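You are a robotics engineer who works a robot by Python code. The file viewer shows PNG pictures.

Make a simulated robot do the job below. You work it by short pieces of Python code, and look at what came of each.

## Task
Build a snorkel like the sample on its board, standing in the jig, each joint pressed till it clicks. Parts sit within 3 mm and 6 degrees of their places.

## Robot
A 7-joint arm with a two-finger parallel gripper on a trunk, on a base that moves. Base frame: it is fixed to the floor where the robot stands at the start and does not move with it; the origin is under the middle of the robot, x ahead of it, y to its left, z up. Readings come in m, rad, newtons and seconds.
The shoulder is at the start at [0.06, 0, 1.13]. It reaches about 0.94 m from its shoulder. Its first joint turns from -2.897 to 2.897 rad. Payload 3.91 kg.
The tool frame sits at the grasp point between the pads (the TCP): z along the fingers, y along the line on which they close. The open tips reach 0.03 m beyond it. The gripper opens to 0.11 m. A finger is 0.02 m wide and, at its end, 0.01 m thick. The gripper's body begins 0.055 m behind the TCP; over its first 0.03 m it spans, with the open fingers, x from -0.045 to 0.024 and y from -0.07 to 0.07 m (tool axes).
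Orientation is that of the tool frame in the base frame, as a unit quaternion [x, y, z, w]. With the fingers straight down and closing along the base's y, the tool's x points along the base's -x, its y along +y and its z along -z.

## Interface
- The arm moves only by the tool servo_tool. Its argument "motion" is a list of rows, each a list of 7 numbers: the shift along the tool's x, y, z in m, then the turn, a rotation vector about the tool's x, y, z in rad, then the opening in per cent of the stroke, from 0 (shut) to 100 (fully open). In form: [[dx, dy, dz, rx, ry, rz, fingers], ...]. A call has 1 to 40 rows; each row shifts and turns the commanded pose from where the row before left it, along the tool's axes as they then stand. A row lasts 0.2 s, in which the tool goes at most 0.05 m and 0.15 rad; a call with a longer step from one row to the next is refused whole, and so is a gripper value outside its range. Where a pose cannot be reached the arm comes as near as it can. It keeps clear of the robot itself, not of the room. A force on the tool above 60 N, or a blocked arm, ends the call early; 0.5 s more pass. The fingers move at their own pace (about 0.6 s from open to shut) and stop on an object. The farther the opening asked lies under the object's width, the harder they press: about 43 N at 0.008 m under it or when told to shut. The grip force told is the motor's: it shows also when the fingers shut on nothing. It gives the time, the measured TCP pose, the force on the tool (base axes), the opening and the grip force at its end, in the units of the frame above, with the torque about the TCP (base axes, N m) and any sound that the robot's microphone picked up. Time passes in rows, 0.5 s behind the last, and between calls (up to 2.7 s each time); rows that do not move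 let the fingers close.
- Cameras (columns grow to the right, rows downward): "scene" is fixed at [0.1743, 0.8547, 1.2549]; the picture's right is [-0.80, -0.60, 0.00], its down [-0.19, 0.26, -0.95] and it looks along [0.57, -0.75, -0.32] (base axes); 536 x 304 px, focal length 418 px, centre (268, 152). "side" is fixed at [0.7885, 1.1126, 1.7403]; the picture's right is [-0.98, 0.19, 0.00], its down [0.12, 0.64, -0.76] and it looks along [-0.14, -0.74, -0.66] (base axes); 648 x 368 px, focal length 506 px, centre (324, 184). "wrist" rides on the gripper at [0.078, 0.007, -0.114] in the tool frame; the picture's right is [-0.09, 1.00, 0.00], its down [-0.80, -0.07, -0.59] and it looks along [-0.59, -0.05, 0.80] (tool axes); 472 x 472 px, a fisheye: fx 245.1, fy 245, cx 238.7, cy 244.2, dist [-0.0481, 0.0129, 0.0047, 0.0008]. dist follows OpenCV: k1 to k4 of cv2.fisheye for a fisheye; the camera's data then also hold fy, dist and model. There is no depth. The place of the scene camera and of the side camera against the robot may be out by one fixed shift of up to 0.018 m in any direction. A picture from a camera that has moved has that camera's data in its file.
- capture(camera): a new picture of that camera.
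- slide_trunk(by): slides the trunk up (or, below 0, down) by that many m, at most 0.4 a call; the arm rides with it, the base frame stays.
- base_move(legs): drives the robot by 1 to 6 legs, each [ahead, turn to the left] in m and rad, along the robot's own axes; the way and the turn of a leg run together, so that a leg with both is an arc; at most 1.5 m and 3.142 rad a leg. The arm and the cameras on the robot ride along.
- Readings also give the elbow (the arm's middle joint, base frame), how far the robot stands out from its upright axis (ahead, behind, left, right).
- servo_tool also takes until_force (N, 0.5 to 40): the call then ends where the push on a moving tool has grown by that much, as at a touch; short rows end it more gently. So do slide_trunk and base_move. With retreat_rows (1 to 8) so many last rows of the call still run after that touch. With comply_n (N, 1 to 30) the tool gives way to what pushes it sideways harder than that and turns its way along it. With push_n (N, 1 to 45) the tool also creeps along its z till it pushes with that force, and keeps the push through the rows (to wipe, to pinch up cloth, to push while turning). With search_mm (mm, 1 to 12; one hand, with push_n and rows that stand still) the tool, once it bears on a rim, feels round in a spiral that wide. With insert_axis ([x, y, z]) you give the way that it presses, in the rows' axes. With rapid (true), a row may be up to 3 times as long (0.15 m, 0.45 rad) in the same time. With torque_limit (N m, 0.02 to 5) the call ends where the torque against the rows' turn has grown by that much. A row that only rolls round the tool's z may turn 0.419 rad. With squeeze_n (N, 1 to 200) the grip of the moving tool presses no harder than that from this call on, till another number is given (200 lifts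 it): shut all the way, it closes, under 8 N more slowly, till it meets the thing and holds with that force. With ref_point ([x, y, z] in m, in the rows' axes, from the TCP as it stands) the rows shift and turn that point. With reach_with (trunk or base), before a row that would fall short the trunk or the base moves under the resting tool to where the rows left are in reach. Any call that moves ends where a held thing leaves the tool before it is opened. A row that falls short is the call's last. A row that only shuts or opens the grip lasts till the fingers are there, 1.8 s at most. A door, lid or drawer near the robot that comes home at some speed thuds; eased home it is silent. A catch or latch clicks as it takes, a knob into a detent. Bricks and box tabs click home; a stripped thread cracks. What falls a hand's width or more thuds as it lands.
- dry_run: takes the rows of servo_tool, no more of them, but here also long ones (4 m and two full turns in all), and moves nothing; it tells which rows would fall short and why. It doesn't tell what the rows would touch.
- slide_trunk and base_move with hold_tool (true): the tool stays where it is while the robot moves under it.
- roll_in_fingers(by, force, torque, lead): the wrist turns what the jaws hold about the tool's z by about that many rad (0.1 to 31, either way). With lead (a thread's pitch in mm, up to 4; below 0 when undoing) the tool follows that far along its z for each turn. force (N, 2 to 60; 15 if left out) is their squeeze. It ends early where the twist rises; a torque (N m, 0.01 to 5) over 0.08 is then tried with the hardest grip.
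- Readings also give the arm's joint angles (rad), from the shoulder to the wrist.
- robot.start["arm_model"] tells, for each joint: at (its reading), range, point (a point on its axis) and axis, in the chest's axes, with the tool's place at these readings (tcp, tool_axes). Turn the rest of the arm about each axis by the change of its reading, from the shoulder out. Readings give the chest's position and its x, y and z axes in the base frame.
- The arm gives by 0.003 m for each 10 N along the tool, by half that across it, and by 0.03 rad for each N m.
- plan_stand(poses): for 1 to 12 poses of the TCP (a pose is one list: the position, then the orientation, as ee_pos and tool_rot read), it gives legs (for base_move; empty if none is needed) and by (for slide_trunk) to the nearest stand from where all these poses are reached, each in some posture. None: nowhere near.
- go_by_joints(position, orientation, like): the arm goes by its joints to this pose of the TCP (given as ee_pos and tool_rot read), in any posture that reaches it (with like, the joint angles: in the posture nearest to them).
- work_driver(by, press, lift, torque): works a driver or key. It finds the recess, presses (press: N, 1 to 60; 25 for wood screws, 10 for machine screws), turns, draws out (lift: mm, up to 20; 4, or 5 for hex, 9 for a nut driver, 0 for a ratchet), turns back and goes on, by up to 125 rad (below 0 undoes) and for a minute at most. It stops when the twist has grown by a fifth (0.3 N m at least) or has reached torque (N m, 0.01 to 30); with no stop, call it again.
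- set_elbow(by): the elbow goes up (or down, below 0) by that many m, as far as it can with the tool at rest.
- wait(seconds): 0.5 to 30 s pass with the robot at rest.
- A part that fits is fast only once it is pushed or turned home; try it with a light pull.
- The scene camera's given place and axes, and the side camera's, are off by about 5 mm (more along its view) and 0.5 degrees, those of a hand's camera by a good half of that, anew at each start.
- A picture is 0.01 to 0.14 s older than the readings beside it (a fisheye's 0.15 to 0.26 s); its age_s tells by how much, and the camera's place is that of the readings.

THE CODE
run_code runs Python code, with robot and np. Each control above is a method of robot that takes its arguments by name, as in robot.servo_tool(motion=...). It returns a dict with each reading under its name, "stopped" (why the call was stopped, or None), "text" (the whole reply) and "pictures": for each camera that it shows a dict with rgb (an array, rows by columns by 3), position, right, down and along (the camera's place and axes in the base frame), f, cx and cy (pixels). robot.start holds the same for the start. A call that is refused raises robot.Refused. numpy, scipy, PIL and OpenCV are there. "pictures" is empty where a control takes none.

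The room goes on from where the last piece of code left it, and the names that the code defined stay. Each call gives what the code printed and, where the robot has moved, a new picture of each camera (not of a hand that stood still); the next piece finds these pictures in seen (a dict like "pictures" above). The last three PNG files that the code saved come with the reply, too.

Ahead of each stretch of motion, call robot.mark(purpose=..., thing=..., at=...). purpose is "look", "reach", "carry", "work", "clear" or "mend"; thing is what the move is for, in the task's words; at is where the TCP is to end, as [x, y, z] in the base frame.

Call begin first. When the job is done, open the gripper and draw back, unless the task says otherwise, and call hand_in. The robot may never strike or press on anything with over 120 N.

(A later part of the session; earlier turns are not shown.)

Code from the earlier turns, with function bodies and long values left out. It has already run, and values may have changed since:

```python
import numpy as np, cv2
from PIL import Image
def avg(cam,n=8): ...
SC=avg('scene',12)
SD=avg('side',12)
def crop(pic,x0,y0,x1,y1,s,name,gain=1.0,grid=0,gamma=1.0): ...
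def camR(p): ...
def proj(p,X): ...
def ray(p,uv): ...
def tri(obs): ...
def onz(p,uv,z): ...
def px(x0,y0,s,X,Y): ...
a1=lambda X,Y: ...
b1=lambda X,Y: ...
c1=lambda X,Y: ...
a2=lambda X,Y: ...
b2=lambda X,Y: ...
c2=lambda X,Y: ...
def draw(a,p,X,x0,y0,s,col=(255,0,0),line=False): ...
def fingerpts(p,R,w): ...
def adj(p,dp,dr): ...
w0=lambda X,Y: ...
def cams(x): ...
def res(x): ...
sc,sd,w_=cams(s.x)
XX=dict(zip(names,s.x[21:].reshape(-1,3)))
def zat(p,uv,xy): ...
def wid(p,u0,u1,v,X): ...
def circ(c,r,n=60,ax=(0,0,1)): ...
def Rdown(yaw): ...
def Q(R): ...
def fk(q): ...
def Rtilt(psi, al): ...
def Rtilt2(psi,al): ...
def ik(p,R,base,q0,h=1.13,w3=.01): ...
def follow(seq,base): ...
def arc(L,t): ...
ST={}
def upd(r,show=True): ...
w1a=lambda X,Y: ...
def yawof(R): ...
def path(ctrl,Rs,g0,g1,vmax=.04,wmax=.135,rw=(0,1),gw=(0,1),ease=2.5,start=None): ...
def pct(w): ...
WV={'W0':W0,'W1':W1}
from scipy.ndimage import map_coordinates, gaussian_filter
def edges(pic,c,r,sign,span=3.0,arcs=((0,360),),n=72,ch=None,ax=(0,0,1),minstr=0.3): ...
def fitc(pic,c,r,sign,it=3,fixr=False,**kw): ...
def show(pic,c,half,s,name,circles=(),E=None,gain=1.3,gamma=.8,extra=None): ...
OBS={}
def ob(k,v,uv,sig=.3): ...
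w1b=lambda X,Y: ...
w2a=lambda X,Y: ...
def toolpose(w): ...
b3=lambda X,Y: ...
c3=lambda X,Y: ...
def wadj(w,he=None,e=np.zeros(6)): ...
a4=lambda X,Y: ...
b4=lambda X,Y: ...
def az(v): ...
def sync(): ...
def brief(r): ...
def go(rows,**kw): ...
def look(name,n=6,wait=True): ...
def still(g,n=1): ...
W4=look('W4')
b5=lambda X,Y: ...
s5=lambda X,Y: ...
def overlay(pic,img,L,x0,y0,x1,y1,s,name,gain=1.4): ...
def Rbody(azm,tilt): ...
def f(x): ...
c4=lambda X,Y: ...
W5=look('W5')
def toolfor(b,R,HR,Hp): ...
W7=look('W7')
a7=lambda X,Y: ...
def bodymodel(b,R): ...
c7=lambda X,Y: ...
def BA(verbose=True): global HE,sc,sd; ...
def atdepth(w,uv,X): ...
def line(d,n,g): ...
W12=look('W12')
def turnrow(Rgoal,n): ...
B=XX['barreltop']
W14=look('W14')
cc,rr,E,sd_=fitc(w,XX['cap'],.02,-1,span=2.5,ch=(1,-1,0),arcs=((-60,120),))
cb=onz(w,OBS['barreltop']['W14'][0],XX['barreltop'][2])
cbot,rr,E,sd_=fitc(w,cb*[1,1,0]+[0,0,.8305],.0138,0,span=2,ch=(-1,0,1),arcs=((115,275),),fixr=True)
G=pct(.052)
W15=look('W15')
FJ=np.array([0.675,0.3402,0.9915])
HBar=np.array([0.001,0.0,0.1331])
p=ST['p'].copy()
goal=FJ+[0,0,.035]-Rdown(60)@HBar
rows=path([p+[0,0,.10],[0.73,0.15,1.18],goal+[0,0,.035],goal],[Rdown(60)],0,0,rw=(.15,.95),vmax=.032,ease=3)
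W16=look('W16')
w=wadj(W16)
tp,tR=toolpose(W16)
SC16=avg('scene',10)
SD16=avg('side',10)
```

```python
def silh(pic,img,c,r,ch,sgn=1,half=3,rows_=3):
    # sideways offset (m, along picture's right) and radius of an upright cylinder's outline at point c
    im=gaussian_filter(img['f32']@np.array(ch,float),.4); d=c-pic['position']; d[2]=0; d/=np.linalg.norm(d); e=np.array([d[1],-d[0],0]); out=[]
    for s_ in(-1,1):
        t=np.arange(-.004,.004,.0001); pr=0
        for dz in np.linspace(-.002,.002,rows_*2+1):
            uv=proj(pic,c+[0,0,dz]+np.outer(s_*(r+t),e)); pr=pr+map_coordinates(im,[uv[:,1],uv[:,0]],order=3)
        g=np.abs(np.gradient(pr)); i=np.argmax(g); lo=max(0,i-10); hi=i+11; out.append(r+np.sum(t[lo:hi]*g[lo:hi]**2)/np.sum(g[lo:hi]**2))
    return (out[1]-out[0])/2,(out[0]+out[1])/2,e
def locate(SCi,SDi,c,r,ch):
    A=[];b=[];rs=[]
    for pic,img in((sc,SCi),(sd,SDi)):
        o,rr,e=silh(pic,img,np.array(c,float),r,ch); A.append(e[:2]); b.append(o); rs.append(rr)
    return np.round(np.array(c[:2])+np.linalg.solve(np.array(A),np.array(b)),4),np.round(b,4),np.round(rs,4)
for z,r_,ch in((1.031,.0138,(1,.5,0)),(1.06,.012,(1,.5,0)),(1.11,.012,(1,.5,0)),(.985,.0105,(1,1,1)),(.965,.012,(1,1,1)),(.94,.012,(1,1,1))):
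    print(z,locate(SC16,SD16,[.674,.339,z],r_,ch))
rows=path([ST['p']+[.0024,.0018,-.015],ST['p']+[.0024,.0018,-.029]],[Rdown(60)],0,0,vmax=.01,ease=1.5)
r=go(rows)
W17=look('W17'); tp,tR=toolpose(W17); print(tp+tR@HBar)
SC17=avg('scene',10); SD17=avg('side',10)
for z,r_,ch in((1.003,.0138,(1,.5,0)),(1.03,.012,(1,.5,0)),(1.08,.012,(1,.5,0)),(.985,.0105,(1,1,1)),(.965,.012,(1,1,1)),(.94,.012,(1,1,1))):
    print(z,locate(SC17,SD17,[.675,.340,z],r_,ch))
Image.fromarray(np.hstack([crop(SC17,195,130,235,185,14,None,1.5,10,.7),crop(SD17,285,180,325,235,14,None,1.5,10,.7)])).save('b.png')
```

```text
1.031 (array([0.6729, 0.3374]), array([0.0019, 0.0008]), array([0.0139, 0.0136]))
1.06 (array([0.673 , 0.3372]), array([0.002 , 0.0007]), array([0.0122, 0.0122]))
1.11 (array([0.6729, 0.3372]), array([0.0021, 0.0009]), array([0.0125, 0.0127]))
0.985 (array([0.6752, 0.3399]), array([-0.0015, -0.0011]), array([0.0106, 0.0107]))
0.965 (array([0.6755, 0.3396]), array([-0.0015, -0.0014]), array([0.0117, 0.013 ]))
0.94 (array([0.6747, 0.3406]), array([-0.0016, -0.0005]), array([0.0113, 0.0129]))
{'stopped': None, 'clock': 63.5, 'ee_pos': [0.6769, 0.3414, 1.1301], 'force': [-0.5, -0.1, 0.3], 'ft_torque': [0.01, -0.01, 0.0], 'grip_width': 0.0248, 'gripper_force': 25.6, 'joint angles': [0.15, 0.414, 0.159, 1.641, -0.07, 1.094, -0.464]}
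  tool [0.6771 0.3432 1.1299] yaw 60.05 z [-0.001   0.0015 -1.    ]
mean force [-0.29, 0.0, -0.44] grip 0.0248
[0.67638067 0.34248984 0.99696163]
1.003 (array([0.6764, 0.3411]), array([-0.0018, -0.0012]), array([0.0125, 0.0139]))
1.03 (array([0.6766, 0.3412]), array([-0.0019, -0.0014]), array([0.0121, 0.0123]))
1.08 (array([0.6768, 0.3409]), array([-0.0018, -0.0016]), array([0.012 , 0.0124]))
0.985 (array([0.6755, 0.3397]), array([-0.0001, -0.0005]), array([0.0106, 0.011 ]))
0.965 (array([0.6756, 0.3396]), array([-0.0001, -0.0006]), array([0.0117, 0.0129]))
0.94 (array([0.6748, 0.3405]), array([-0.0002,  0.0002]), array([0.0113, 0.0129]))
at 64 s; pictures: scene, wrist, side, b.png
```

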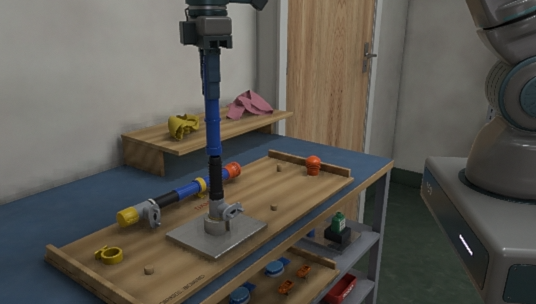

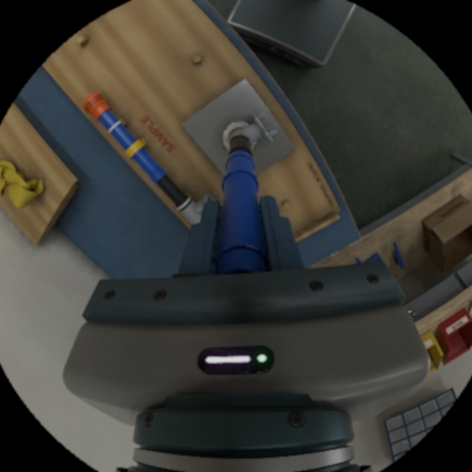

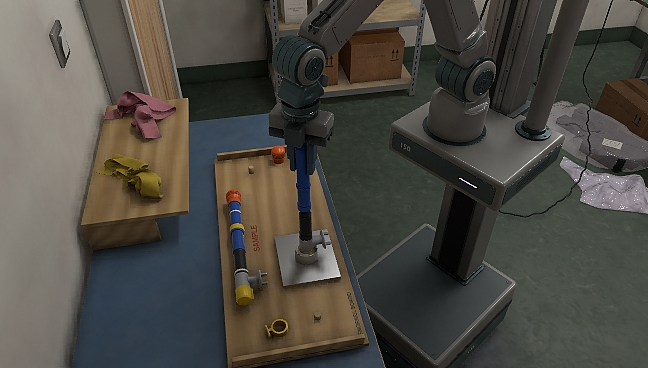

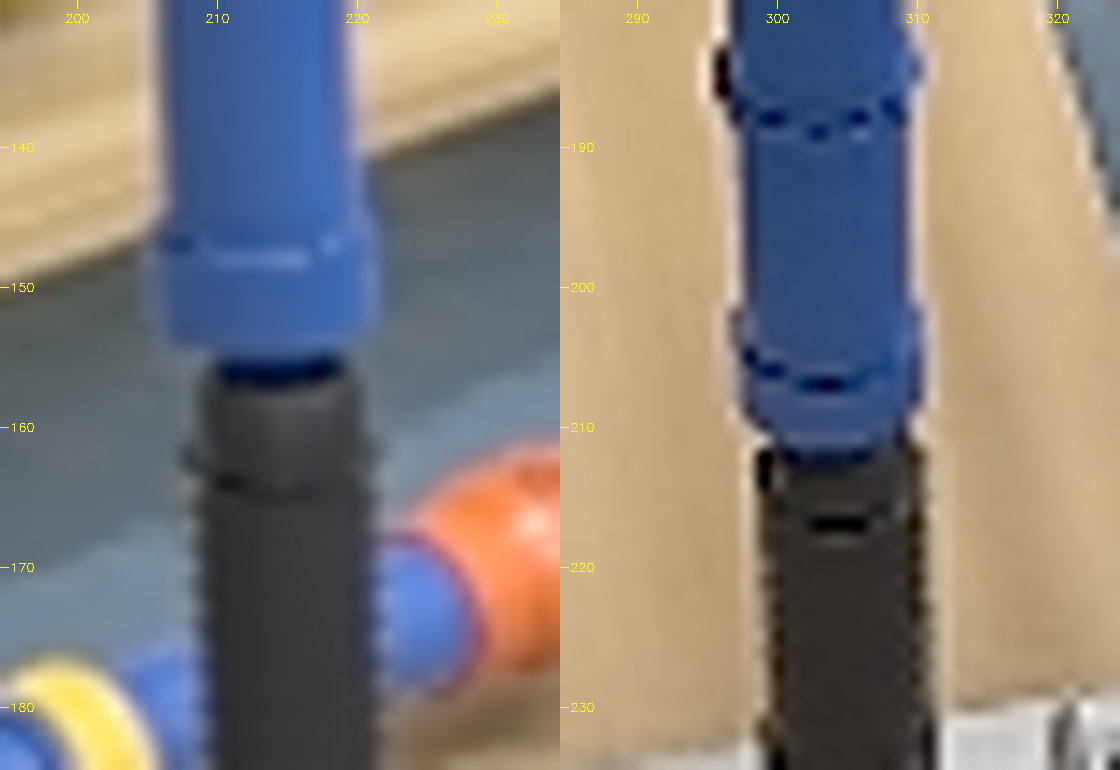

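```python
robot.mark(purpose='work',thing='snorkel blue barrel',at=[0.676,0.342,1.112])
rows=line([-.001,-.0013,-.002],1,0)+line([0,0,-.022],8,0)
r=go(rows,until_force=16,comply_n=3)
print('bottom',ST['p']+ST['R']@HBar)
SCa=avg('scene',8); SDa=avg('side',8)
Image.fromarray(np.hstack([crop(SCa,195,130,235,185,14,None,1.5,10,.7),crop(SDa,285,180,325,235,14,None,1.5,10,.7)])).save('b.png')
```

```text
{'stopped': None, 'clock': 66.3, 'ee_pos': [0.6759, 0.3402, 1.1121], 'force': [-0.4, -0.2, 10.5], 'ft_torque': [-0.07, 0.05, 0.0], 'grip_width': 0.0248, 'gripper_force': 25.5, 'joint angles': [0.148, 0.426, 0.157, 1.677, -0.073, 1.04, -0.463]}
  >> heard: snap
  tool [0.6742 0.3403 1.1117] yaw 60.04 z [ 0.0021  0.0017 -1.    ]
bottom [0.67399727 0.33962614 0.97860012]
at 66 s; pictures: scene, wrist, side, b.png
```

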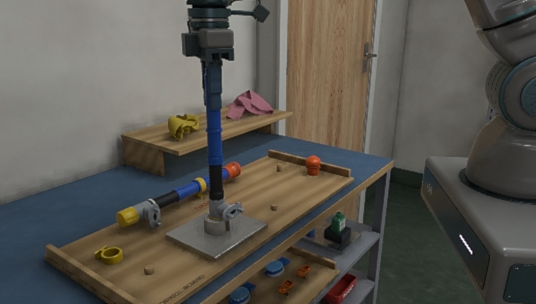

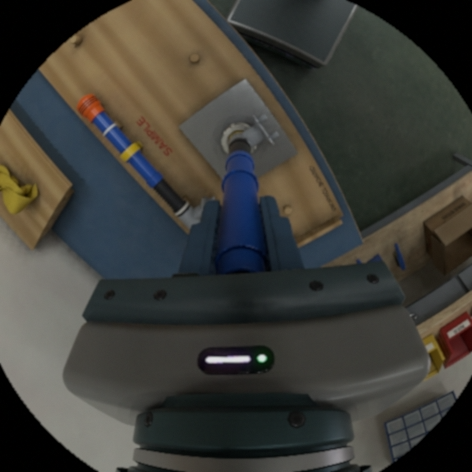

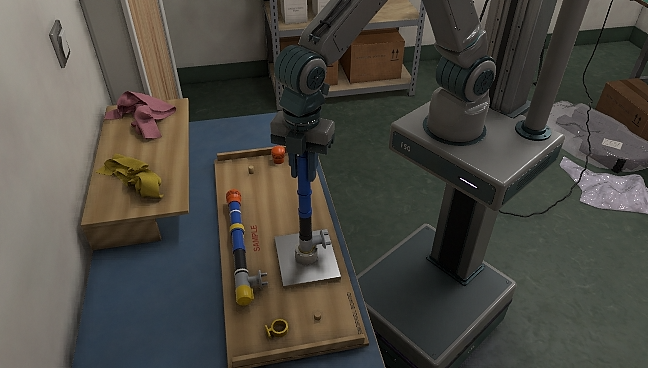

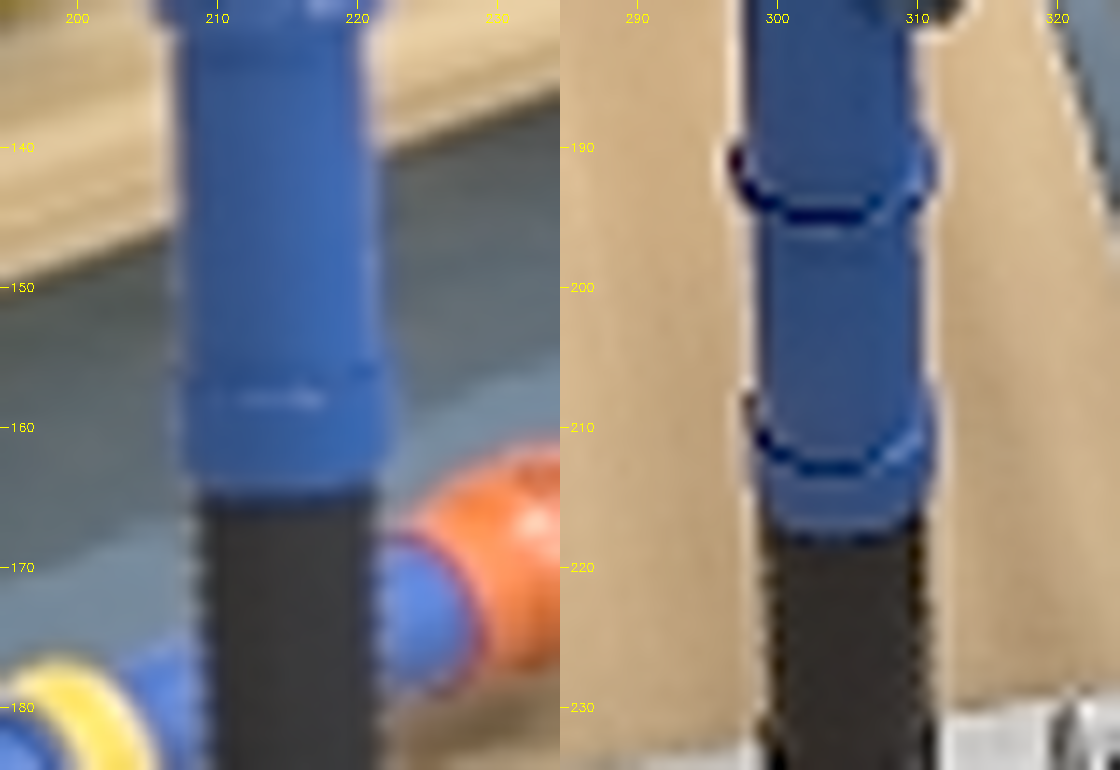

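```python
r=go(line([0,0,.009],3,0))
W18=look('W18'); SCb=avg('scene',8); print('bottom',ST['p']+ST['R']@HBar)
Image.fromarray(np.hstack([crop(SCa,195,125,250,240,8,None,1.5,10,.7),crop(SCb,195,125,250,240,8,None,1.5,10,.7)])).save('a.png')
```

```text
{'stopped': None, 'clock': 67.3, 'ee_pos': [0.6756, 0.3415, 1.1164], 'force': [0.5, 0.0, -0.9], 'ft_torque': [-0.01, 0.04, 0.02], 'grip_width': 0.0248, 'gripper_force': 25.9, 'joint angles': [0.148, 0.422, 0.157, 1.669, -0.073, 1.054, -0.461]}
  tool [0.6758 0.3409 1.1152] yaw 60.01 z [ 1.1e-03 -8.0e-04 -1.0e+00]
mean force [-0.34, -0.21, -1.02] grip 0.0248
bottom [0.67555393 0.33993061 0.98205804]
at 68 s; pictures: scene, wrist, side, a.png
```

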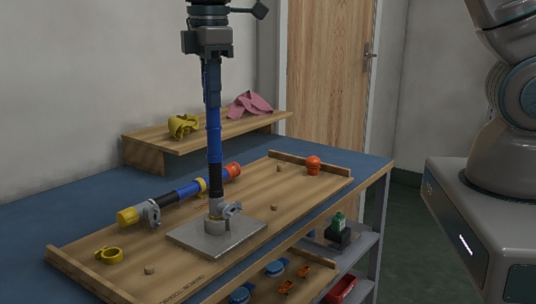

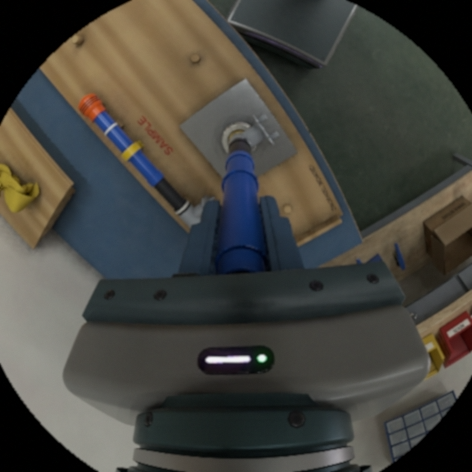

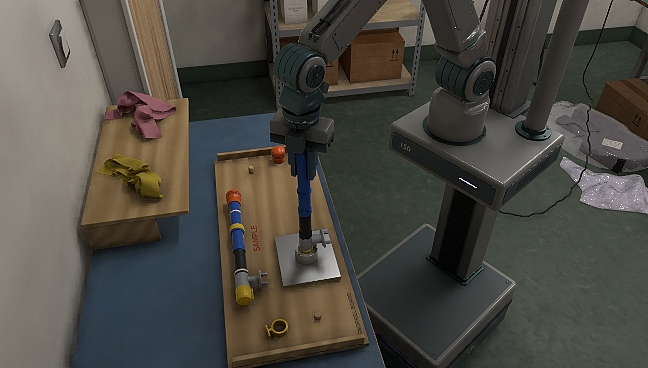

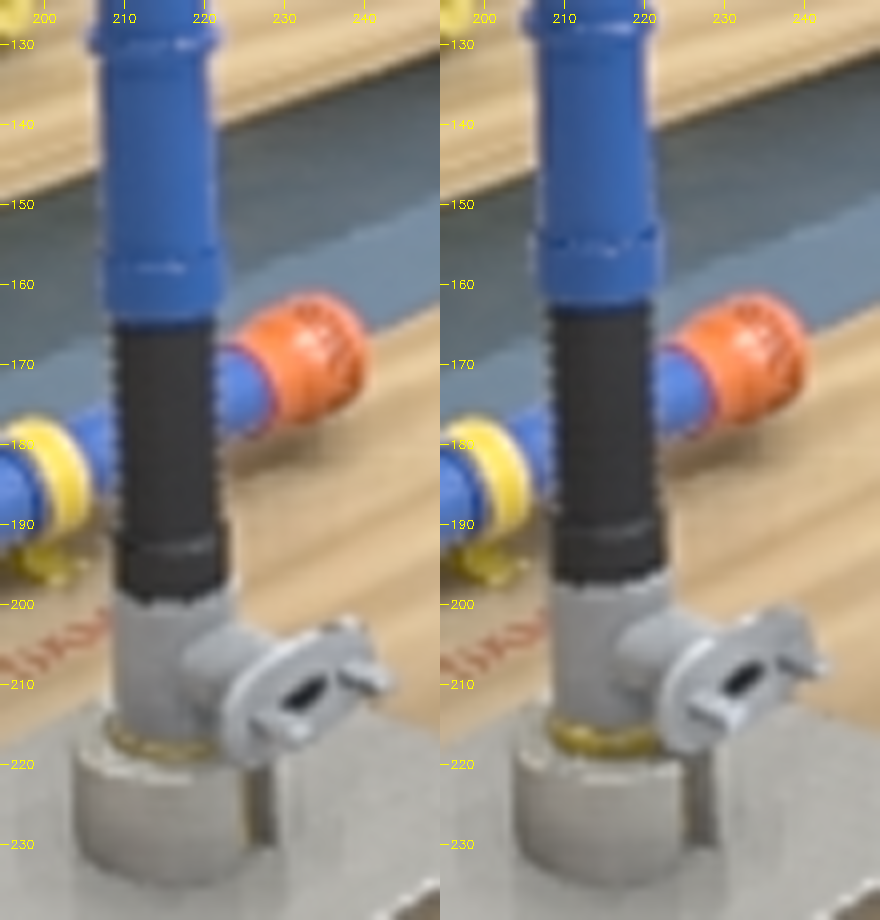

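```python
SCL=np.array([0.826,0.240,0.857])
A=[]
for v in ('W5','W4','W12','W15','W14','W16'):
    A.append(cv2.resize(show(wadj(WV[v]),SCL-[0,0,.008],35,6,None,gain=1.4,gamma=.7),(420,420)))
Image.fromarray(np.vstack([np.hstack(A[:3]),np.hstack(A[3:])])).save('a.png')
A=[]
for v in ('W7','W9','W12'):
    A.append(cv2.resize(show(wadj(WV[v]),XX['cliptop'],30,7,None,gain=1.4,gamma=.7),(420,420)))
Image.fromarray(np.hstack(A)).save('b.png')
```

```text
None origin 382 58 6
None origin 331 72 6
None origin 97 192 6
None origin 364 209 6
None origin 340 180 6
None origin 104 109 6
None origin 391 212 7
None origin 369 252 7
None origin 289 224 7
at 68 s; pictures: a.png, b.png
```

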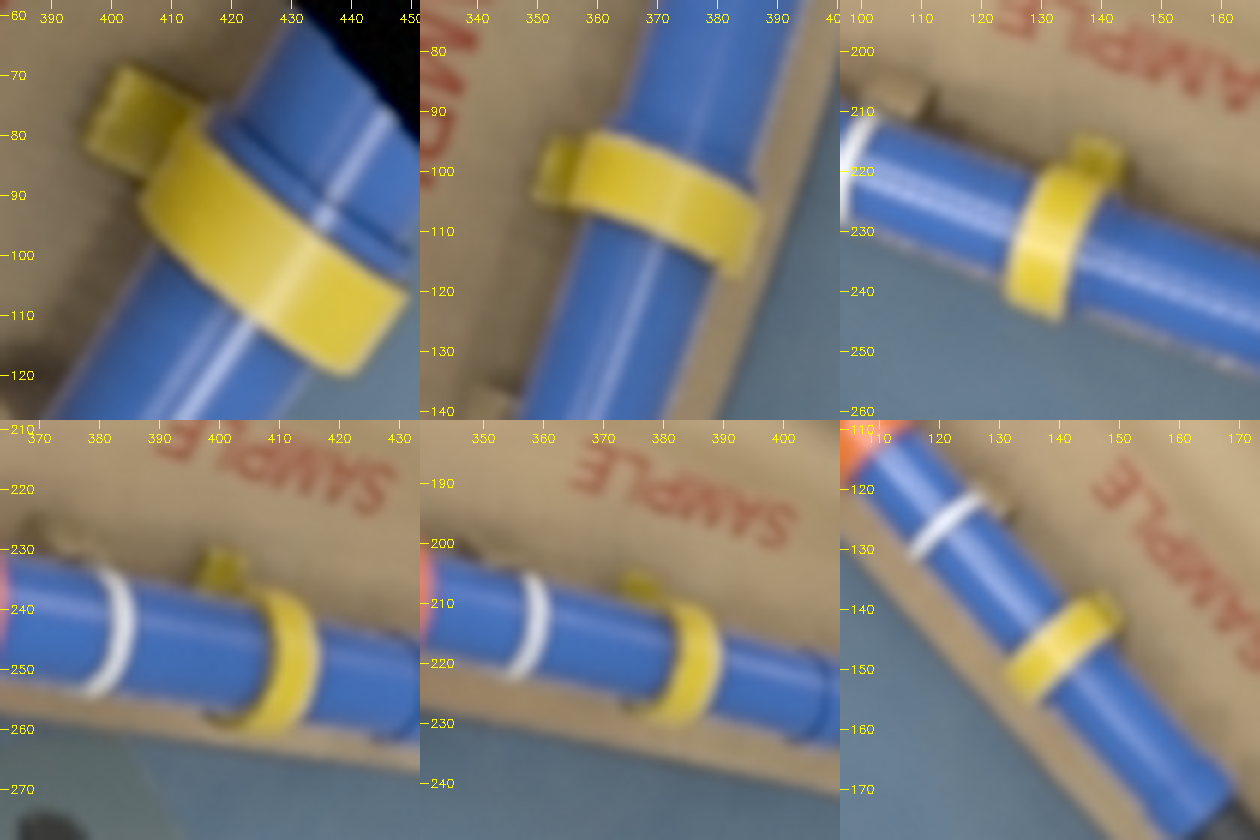

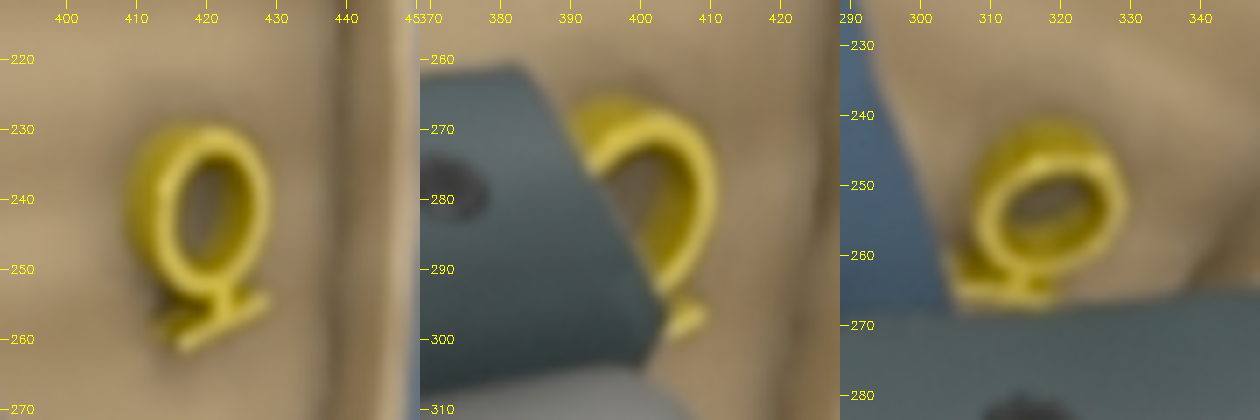

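```python
o=[(wadj(W5),px(382,58,6,104.5,105.5)),(wadj(W4),px(331,72,6,120,168)),(wadj(W12),px(97,192,6,262,144)),(wadj(W15),px(364,209,6,225,131)),(wadj(W14),px(340,180,6,218,154)),(sc,a1(888,420))]
Tn,e=tri(o); print('tab end',Tn,e)
# ring centre: middle of the ring's outline
o=[(wadj(W5),px(382,58,6,272,250)),(wadj(W4),px(331,72,6,245,202)),(wadj(W12),px(97,192,6,215,243)),(wadj(W15),px(364,209,6,275,240)),(sc,a1(858,312)),(sd,a2(201,392))]
Cs,e=tri(o); print('ring',Cs,e)
d=Tn-Cs; print(d,np.degrees(np.arctan2(-d[0],-d[2])),np.hypot(d[0],d[2]))
for nm,o in {'lug1':(a1(470,552),a2(466,803)),'lug2':(a1(492,668),a2(474,884))}.items():
    print(nm,tri([(sc,o[0]),(sd,o[1])]))
w7=wadj(W7); K=onz(w7,OBS['cliptop']['W7'][0],.8442)
t1=onz(w7,px(391,212,7,180,348),.8442); t2=onz(w7,px(391,212,7,270,297),.8442)
print(K,t1-K,t2-K,az((t1+t2)/2-K),az(t2-t1)-90,np.linalg.norm(t2-t1),np.linalg.norm((t1+t2)/2-K))
def clipmodel(c,R,h=.012):
    L=[]
    for z in (-h/2,h/2):
        L+=[c+circ([0,0,z],.0168)@R.T,c+np.array([[.0232,-.0145,z],[.0262,-.0145,z],[.0262,.0145,z],[.0232,.0145,z],[.0232,-.0145,z]])@R.T]
    L.append(c+circ([0,0,h/2],.0128)@R.T)
    return L
Rs=np.array([[0,1,0],[0,0,-1],[-1,0,0]],float); print(np.linalg.det(Rs))
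L=clipmodel(Cs,Rs)
Image.fromarray(np.hstack([overlay(wadj(W5),W5,L,385,58,455,128,8,None),overlay(sc,SC,L,183,168,218,203,16,None)])).save('a.png')
L=clipmodel(K-[0,0,.007],Rbody(12,0),.014)
Image.fromarray(np.hstack([overlay(w7,W7,L,400,222,440,272,12,None),overlay(sc,SC,L,88,232,128,282,12,None)])).save('b.png')
```

```text
tab end [0.81247766 0.24310031 0.83353604] [array([-1.1, -0.2]), array([ 1.1, -0.3]), array([-0.3, -0.1]), array([-0.5,  0.4]), array([ 0.6, -0. ]), array([0.4, 0.3])]
ring [0.82244749 0.24398867 0.86339677] [array([ 0.3, -0.7]), array([ 0.1, -0.5]), array([0.1, 0.4]), array([-1.8,  0.5]), array([-0.3, -0.6]), array([1.3, 0.1])]
[-0.00996984 -0.00088836 -0.02986073] 18.463021685027982 0.03148111873932806
lug1 (array([0.77158105, 0.4040536 , 0.87554502]), [array([ 0.2, -0.2]), array([-0. ,  0.3])])
lug2 (array([0.77163304, 0.40258103, 0.84553035]), [array([-0.4,  0.4]), array([ 0. , -0.5])])
[0.75879124 0.51437642 0.8442    ] [ 0.02753484 -0.00900668  0.        ] [0.02029637 0.01918878 0.        ] 12.017492185730267 14.398281281404337 0.02910977888540046 0.024451482518622267
1.0
at 68 s; pictures: a.png, b.png
```

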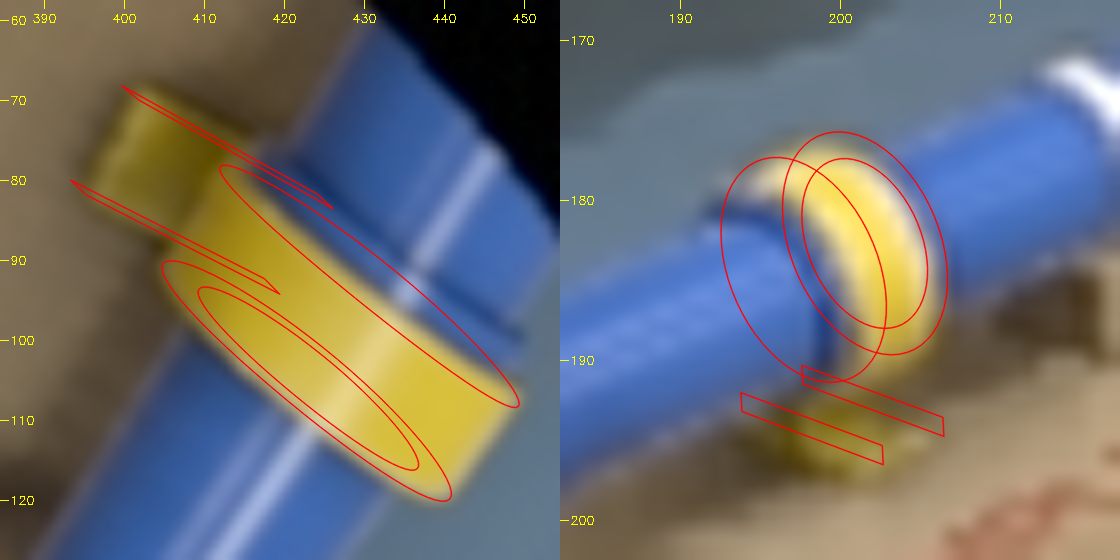

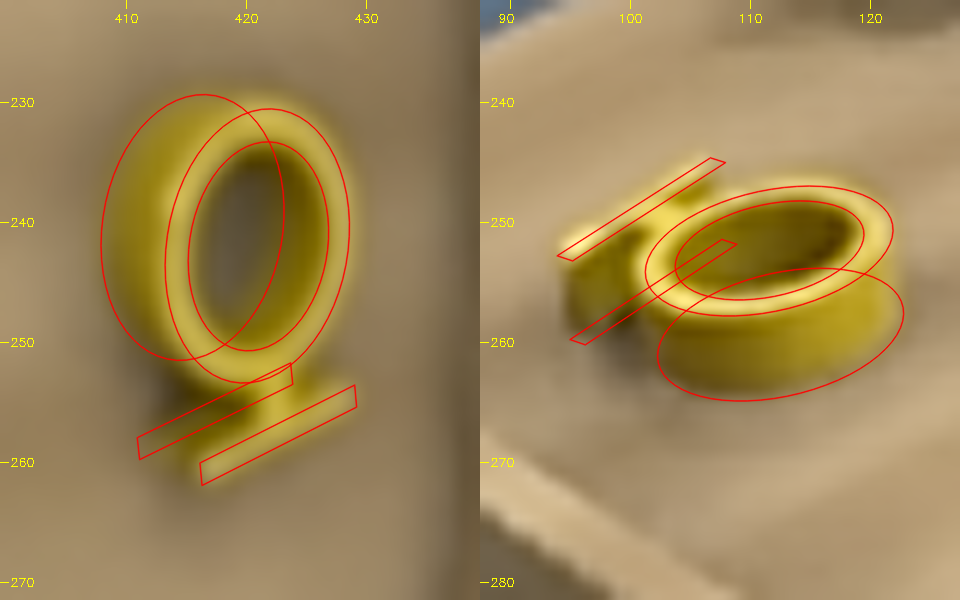

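```python
# sample axis from outlines of its barrel in several views
def outline(pic,img,c,r,ax,ch=(-1,0,1)):
    im=gaussian_filter(img['f32']@np.array(ch,float),.5); d=c-pic['position']; d-=ax*(d@ax); d/=np.linalg.norm(d); e=np.cross(ax,d); out=[]
    for s_ in(-1,1):
        t=np.arange(-.005,.005,.0001); pr=0
        for dz in np.linspace(-.006,.006,9):
            uv=proj(pic,c+ax*dz+np.outer(s_*(r+t),e)); pr=pr+map_coordinates(im,[uv[:,1],uv[:,0]],order=3)
        g=np.maximum(0,-np.gradient(pr)); i=np.argmax(g); lo=max(0,i-10); hi=i+11; out.append(r+np.sum(t[lo:hi]*g[lo:hi]**2)/np.sum(g[lo:hi]**2))
    return (out[1]-out[0])/2,e
c0=np.array([.826,.212,.859]); A=[];b=[]
for pic,img in [(wadj(WV[v]),WV[v]) for v in('W5','W4','W12','W15','W14','W16','W2','W1')]+[(sc,SC),(sd,SD)]:
    o,e=outline(pic,img,c0,.012,np.array([0,1.,0])); A.append(e[[0,2]]); b.append(o)
sol=np.linalg.lstsq(np.array(A),np.array(b),rcond=None)[0]; print('axis',c0[[0,2]]+sol,np.round(np.array(A)@sol-b,4))
Cs=np.array([c0[0]+sol[0],.2425,c0[2]+sol[1]]); d=Tn-Cs; print(d,np.degrees(np.arctan2(-d[0],-d[2])),np.hypot(d[0],d[2]))
L=clipmodel(Cs,Rs)
Image.fromarray(np.hstack([overlay(wadj(W5),W5,L,385,58,455,128,8,None),overlay(sc,SC,L,183,168,218,203,16,None)])).save('a.png')
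def boxpts(x,y,z,n=5): return np.array(np.meshgrid(np.linspace(*x,n),np.linspace(*y,2*n+1),np.linspace(*z,n))).reshape(3,-1).T
def handpts(w):
    P_=[boxpts((-.045,.024),(-.078,.078),(-.11,-.055),7),boxpts((.065,.11),(-.02,.03),(-.15,-.10)),boxpts((-.045,.045),(-.045,.045),(-.26,-.11))]
    for s_ in(-1,1): P_+=[boxpts((-.01,.01),(s_*w/2,s_*(w/2+.01)),(0,.03),3),boxpts((-.01,.01),(s_*w/2,s_*(w/2+.02)),(-.055,0),4)]
    return np.vstack(P_)
AX=np.array([.675,.340])
def clear(Pi,Ri,w,top=1.152,extra=None):
    H=handpts(w); out=[]
    if extra is not None: H=np.vstack([H,extra])
    for p_,R_ in zip(Pi,Ri):
        M=p_+H@R_.T; d=np.hypot(np.maximum(0,np.linalg.norm(M[:,:2]-AX,axis=1)-.0125),np.maximum(0,M[:,2]-top))
        out.append((round(d.min()*1000),round((M[:,2].min()-.83)*1000)))
    return out
K=np.array([.7598,.5147,.8365]); PSI=13; AL=40
Rk=Rtilt(PSI,AL); hd=np.array([np.cos(np.radians(PSI)),np.sin(np.radians(PSI)),0])
corner=K*[1,1,0]+[0,0,.832]-.001*hd; pk=corner-Rk@[-.01,0,.03]; print('grasp',pk)
pre=pk+[0,0,.035]-.01*Rk[:,2]
sync(); p=ST['p'].copy()-[0,0,.003]; G=pct(.058)
rows=path([p+[0,0,.115],[0.70,0.47,1.215],[0.73,0.53,1.03],pre],[Rdown(135),Rk],G,G,rw=(.1,.92),vmax=.04,wmax=.14,start=(p,ST['R']))
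Pi,Ri=ST['plan']; print(len(rows)); print(np.round(Pi,3)); print(clear(Pi,Ri,.058))
print(robot.dry_run(motion=rows)['text'])
```

```text
axis [0.82607318 0.85908671] [ 0.0008 -0.0004 -0.0012 -0.0005  0.0003 -0.0016  0.0004  0.0009  0.0005
  0.0008]
[-0.01359552  0.00060031 -0.02555067] 28.017459615707352 0.028942614530240808
grasp [0.74750035 0.5118604  0.86140921]
24
[[0.676 0.341 1.112]
 [0.676 0.341 1.12 ]
 [0.676 0.342 1.143]
 [0.677 0.349 1.178]
 [0.68  0.362 1.204]
 [0.684 0.382 1.219]
 [0.688 0.405 1.221]
 [0.692 0.425 1.217]
 [0.696 0.443 1.209]
 [0.7   0.458 1.197]
 [0.703 0.47  1.183]
 [0.707 0.48  1.168]
 [0.71  0.488 1.153]
 [0.713 0.495 1.136]
 [0.716 0.501 1.119]
 [0.718 0.506 1.101]
 [0.721 0.51  1.083]
 [0.724 0.514 1.063]
 [0.726 0.516 1.043]
 [0.729 0.518 1.021]
 [0.732 0.518 0.996]
 [0.735 0.517 0.968]
 [0.738 0.515 0.935]
 [0.741 0.512 0.912]
 [0.741 0.51  0.904]]
[(15, 252), (16, 260), (16, 283), (15, 318), (27, 344), (48, 359), (61, 361), (71, 357), (79, 349), (85, 337), (92, 323), (94, 308), (87, 293), (79, 275), (76, 256), (77, 237), (80, 218), (82, 198), (82, 178), (82, 157), (80, 133), (73, 107), (65, 76), (62, 52), (61, 45)]
every row is in reach
at 68 s; pictures: scene, wrist, side, a.png
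```

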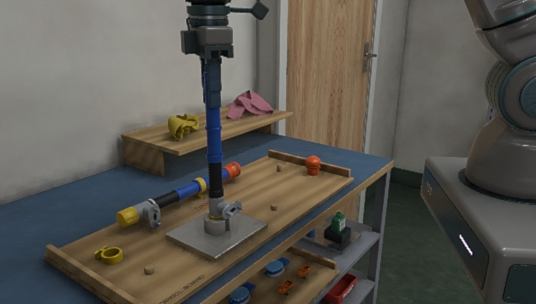

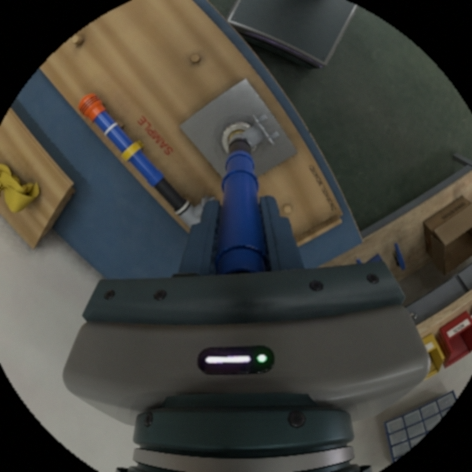

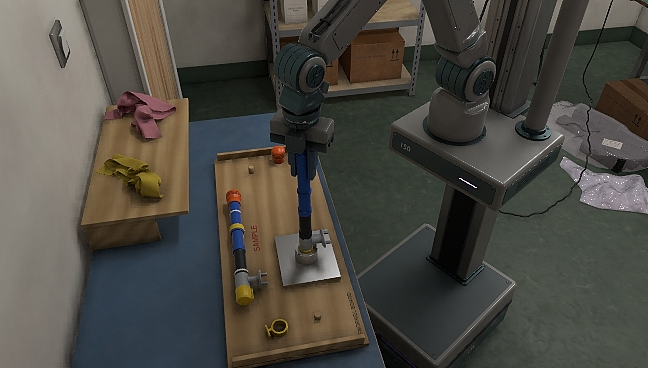

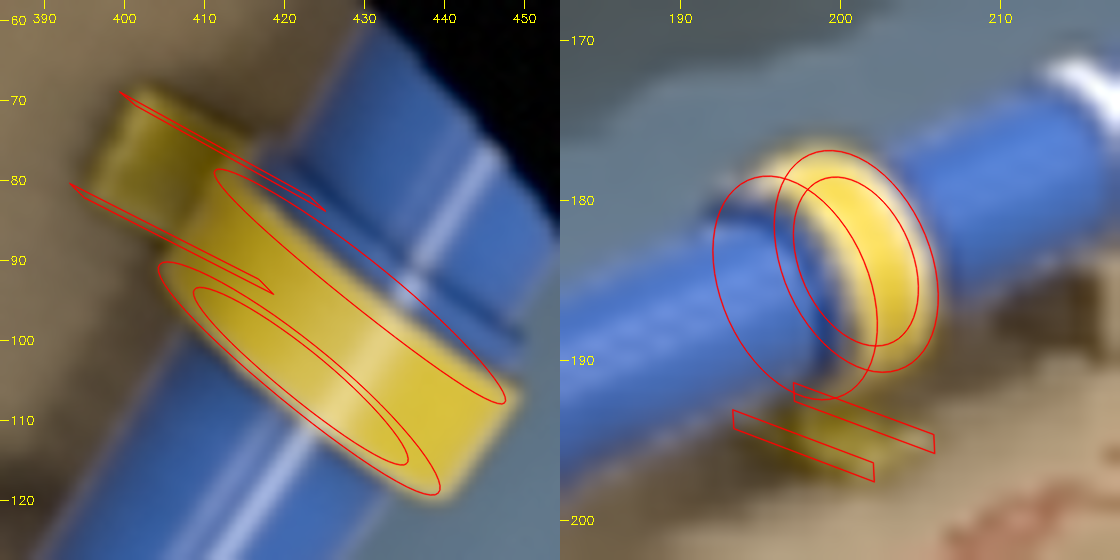

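```python
r=go(line([0,0,-.007],3,0),until_force=4)
print('bottom',ST['p']+ST['R']@HBar)
p=ST['p'].copy(); G=pct(.058)
robot.mark(purpose='clear',thing='snorkel blue barrel',at=(p+[0,0,.08]).tolist())
hi=pk+[0,0,.11]-.005*Rk[:,2]
rows=path([p+[0,0,.115],[0.70,0.47,1.215],[0.74,0.52,1.08],hi],[Rdown(135),Rk],G,G,rw=(.12,1),vmax=.04,wmax=.14)
Pi,Ri=ST['plan']; print(len(rows),clear(Pi,Ri,.058))
robot.mark(purpose='reach',thing='snorkel yellow clip',at=pk.tolist())
r=go(still(G)+rows); print(r['elbow'])
W19=look('W19'); w=wadj(W19)
a=show(w,K,45,10,'a.png',[(XX['cliptop'],.0128)],gain=1.3,gamma=.8)
```

```text
{'stopped': "stopped in row 3: the force on the tool changed by as much as was asked; the commanded pose now lies on the row's line, as far along as the tool got", 'clock': 69.0, 'ee_pos': [0.6756, 0.3407, 1.1127], 'force': [0.5, -0.5, 0.6], 'ft_torque': [-0.04, 0.02, 0.03], 'grip_width': 0.0248, 'gripper_force': 26.0, 'joint angles': [0.148, 0.428, 0.157, 1.674, -0.073, 1.044, -0.463]}
  >> stopped in row 3: the force on the tool changed by as much as was asked; the commanded pose now lies on the row's line, as far along as the tool got
  tool [0.6763 0.3411 1.1109] yaw 59.98 z [ 8.e-04  7.e-04 -1.e+00]
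bottom [0.67593831 0.34035151 0.97778192]
23 [(14, 251), (16, 259), (16, 282), (15, 316), (25, 341), (45, 357), (58, 361), (68, 358), (76, 353), (82, 345), (88, 335), (94, 322), (95, 309), (88, 293), (82, 276), (79, 259), (80, 241), (82, 223), (81, 204), (79, 184), (75, 163), (68, 139), (63, 122), (61, 116)]
{'stopped': None, 'clock': 74.5, 'ee_pos': [0.7444, 0.5103, 0.9789], 'force': [0.4, 0.3, -0.7], 'ft_torque': [0.02, 0.0, 0.02], 'grip_width': 0.0578, 'gripper_force': 0.1, 'joint angles': [-0.255, 0.775, -0.009, 1.651, -1.297, 0.365, -1.398]}
  tool [0.7441 0.51   0.9779] yaw -167.06 z [ 0.6252  0.1489 -0.7661]
[0.4354, 0.2955, 1.3774]
mean force [0.08, -0.15, 0.13] grip 0.0578
a.png origin 200 188 10
at 75 s; pictures: scene, wrist, side, a.png
```

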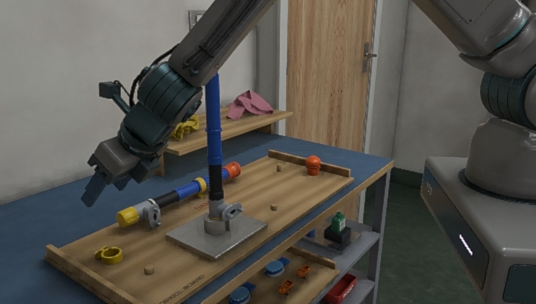

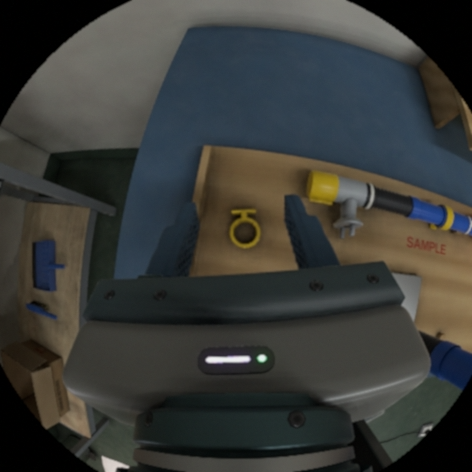

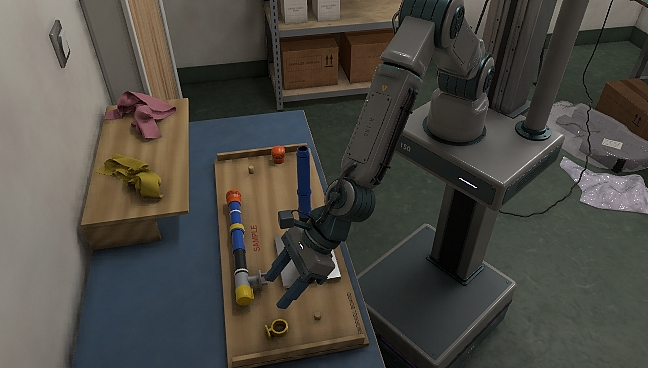

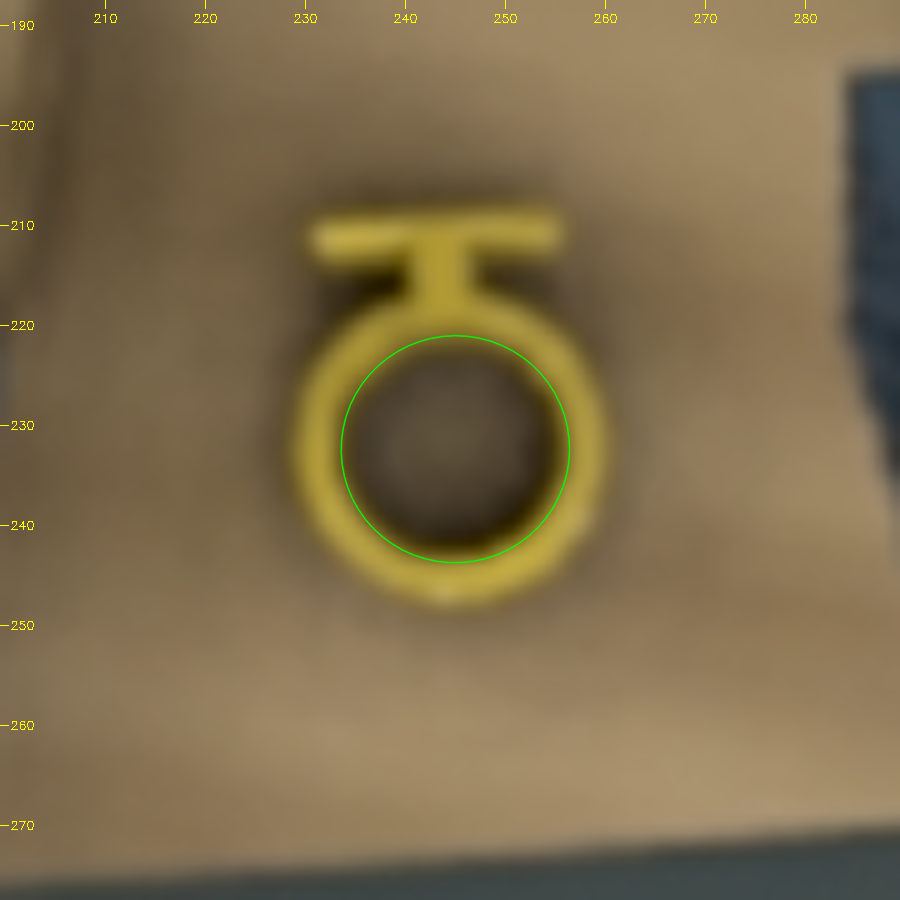

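```python
def clipfit(W,c,z,show_=True):
    w=wadj(W); c=np.array([c[0],c[1],z])
    ci,ri,E,s1=fitc(w,c,.0128,1,span=2.5,ch=(1,1,-1.5),it=3)
    co,ro,E,s2=fitc(w,ci,.0168,-1,span=2,ch=(1,1,-1.5),arcs=((60,330),),it=2)
    print('inner',np.round(ci,4),round(ri,4),round(s1,2),'outer',np.round(co,4),round(ro,4),round(s2,2))
    return ci,co
def tabdir(W,c,a0,z):
    # direction of the T bar from the ridge of yellow along it
    w=wadj(W); im=gaussian_filter(W['f32']@np.array([1,1,-1.5]),.5); e=np.array([np.cos(np.radians(a0)),np.sin(np.radians(a0)),0]); t=np.array([-e[1],e[0],0]); c=np.array([c[0],c[1],z]); S=[];Rr=[]
    for s_ in np.arange(-.012,.0121,.001):
        rr=np.arange(.023,.031,.0001); uv=proj(w,c+s_*t+np.outer(rr,e)); pr=map_coordinates(im,[uv[:,1],uv[:,0]],order=3); g=np.maximum(0,-np.gradient(pr))**3
        S.append(s_); Rr.append((g@rr)/g.sum())
    k=np.polyfit(S,Rr,1)
    ss=np.arange(-.02,.02,.0001); uv=proj(w,c+(k[1]-.0015)*e+np.outer(ss,t)); pr=map_coordinates(im,[uv[:,1],uv[:,0]],order=3); g=np.gradient(pr)
    l=np.maximum(0,g[:100])**3; h=np.maximum(0,-g[-100:])**3; m=((l@ss[:100])/l.sum()+(h@ss[-100:])/h.sum())/2
    return a0-np.degrees(np.arctan(k[0])),a0+np.degrees(np.arctan(m/k[1])),k[1]
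ci,co=clipfit(W19,XX['cliptop'],.8435); print(tabdir(W19,ci,12,.8435))
ob('cliptop','W19',proj(wadj(W19),ci)[0],.25); BA(['cliptop'])
ci,co=clipfit(W19,XX['cliptop'],XX['cliptop'][2])
PSI=10.5; Rk=Rtilt(PSI,AL); hd=np.array([np.cos(np.radians(PSI)),np.sin(np.radians(PSI)),0])
corner=ci*[1,1,0]+[0,0,.832]-.001*hd; pk=corner-Rk@[-.01,0,.03]; print('grasp',pk)
sync(); G=pct(.058)
rows=path([pk+[0,0,.04],pk+[0,0,.008]],[Rk],G,G,vmax=.022,ease=3)
print(clear(*ST['plan'],.058))
r=go(rows); print(r['elbow'])
W20=look('W20'); w=wadj(W20); tp,tR=toolpose(W20)
ci,co=clipfit(W20,ci,XX['cliptop'][2]); print(tabdir(W20,ci,11,XX['cliptop'][2]))
print('corner',tp+tR@[-.01,0,.03])
a=show(w,ci,60,8,'a.png',[(ci,.0128),(co,.0168)],gain=1.3,gamma=.8,extra=fingerpts(tp,tR,.058))
```

```text
inner [0.7599 0.5152 0.8435] 0.0126 0.22 outer [0.7601 0.5152 0.8435] 0.0173 0.15
(np.float64(11.518829480354473), np.float64(12.691605432561664), np.float64(0.026587525931602424))
cost 21.5 217 HE [ 0.0009 -0.0009 -0.0012 -0.0009 -0.0012  0.0015] +- [0.0005 0.0004 0.0008 0.0018 0.0022 0.0016] fing [ 0.001  -0.0003]
  view W0 [ 0.5 -0.1  0.2 -0.1 -0.8 -0.8]
  view W1 [-0.8  0.3  0.1  0.   0.5  0.6]
  view W10 [ 0.1 -0.4  0.  -0.2 -0.   0.1]
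  view W14 [-0.3 -0.1 -0.2 -0.   0.2  0. ]
  view W19 [-0.  -0.1 -0.  -0.1  0.  -0. ]
  view W2 [ 0.2  0.  -0.1  0.  -0.1 -0.1]
  view W3 [-0.6 -0.3  0.4 -0.1  0.2  0.1]
  view W4 [ 0.3  0.3 -0.1  0.2 -0.1  0.1]
  view W7 [ 1.1  0.5 -0.3  0.4 -0.5  0.1]
cliptop [0.7598 0.515  0.8442] [0.7 0.7 1.5]
inner [0.7598 0.5151 0.8442] 0.0125 0.21 outer [0.76   0.5152 0.8442] 0.0172 0.15
grasp [0.74742713 0.51284917 0.86140921]
[(60, 118), (60, 115), (61, 104), (62, 86), (63, 64), (65, 43), (66, 24), (66, 14), (66, 10)]
{'stopped': None, 'clock': 76.9, 'ee_pos': [0.7476, 0.5119, 0.8678], 'force': [-0.2, -0.6, -0.2], 'ft_torque': [0.03, -0.02, -0.01], 'grip_width': 0.0578, 'gripper_force': 0.0, 'joint angles': [-0.37, 1.012, -0.169, 1.581, -1.595, 0.276, -0.939]}
  tool [0.7476 0.5113 0.8674] yaw -169.22 z [ 0.6308  0.1224 -0.7663]
[0.4439, 0.3553, 1.2978]
mean force [-0.18, -0.34, -0.07] grip 0.0578
inner [0.7601 0.515  0.8442] 0.0131 0.25 outer [0.7598 0.5149 0.8442] 0.0171 0.22
(np.float64(12.43106680738268), np.float64(12.070864298937911), np.float64(0.025686181713649076))
corner [0.75898301 0.51392696 0.83813075]
a.png origin 179 160 8
at 77 s; pictures: scene, wrist, side, a.png
```

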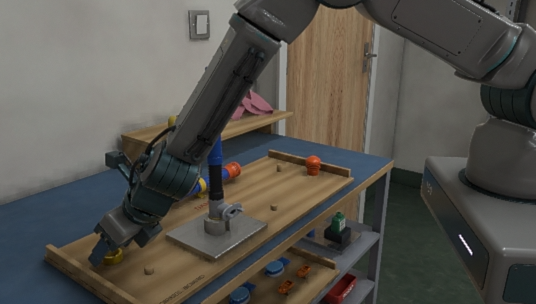

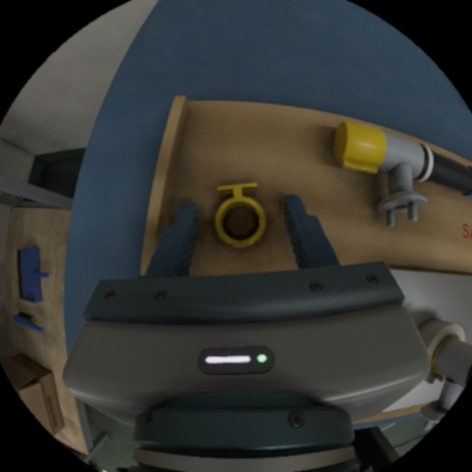

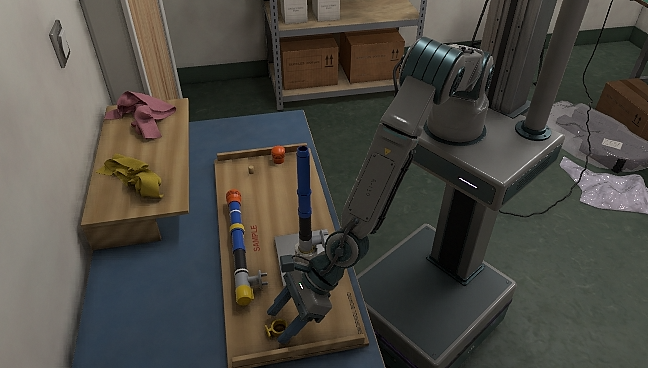

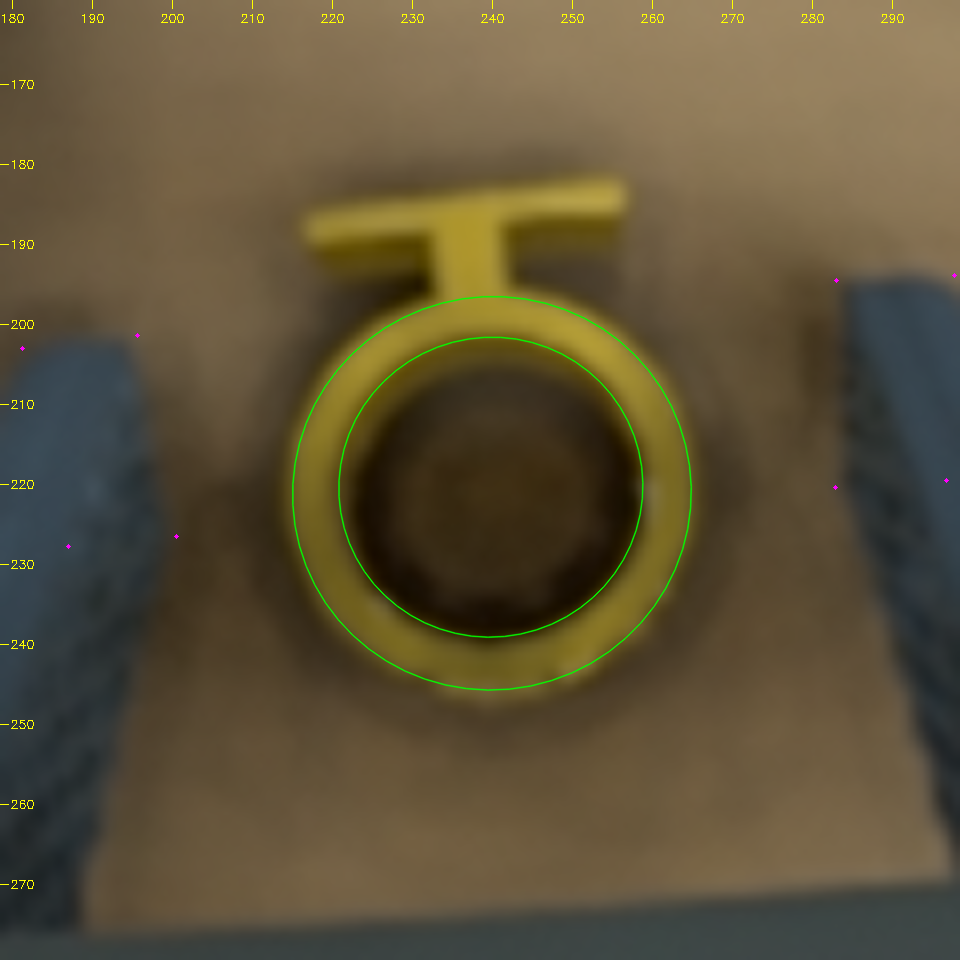

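```python
r=go(line([-.0003,.0006,-.0058],2,pct(.058))+still(0,1),until_force=5,squeeze_n=22)
W21=look('W21'); w=wadj(W21); tp,tR=toolpose(W21)
ci,co=clipfit(W21,ci,XX['cliptop'][2]); print(tabdir(W21,ci,12,XX['cliptop'][2]))
print('corner',tp+tR@[-.01,0,.03])
a=show(w,ci,60,8,'a.png',[(ci,.0128),(co,.0168)],gain=1.5,gamma=.8,extra=fingerpts(tp,tR,.034))
SC21=avg('scene',8); crop(SC21,80,215,150,280,12,'b.png',1.5,10,.7)
```

```text
{'stopped': None, 'clock': 79.7, 'ee_pos': [0.748, 0.5132, 0.863], 'force': [0.0, 0.3, 0.2], 'ft_torque': [-0.01, 0.03, -0.01], 'grip_width': 0.033, 'gripper_force': 19.7, 'joint angles': [-0.372, 1.026, -0.164, 1.567, -1.578, 0.288, -0.948]}
  tool [0.7476 0.5148 0.8607] yaw -169.61 z [ 0.6321  0.1163 -0.7661]
mean force [-0.1, -0.08, -0.29] grip 0.033
inner [0.7608 0.5172 0.8442] 0.013 0.41 outer [0.7601 0.517  0.8442] 0.017 0.31
(np.float64(11.865152841800818), np.float64(11.568689299585543), np.float64(0.025488841946652185))
corner [0.75899562 0.51693526 0.83132017]
a.png origin 180 157 8
at 80 s; pictures: scene, wrist, side, a.png, b.png
```

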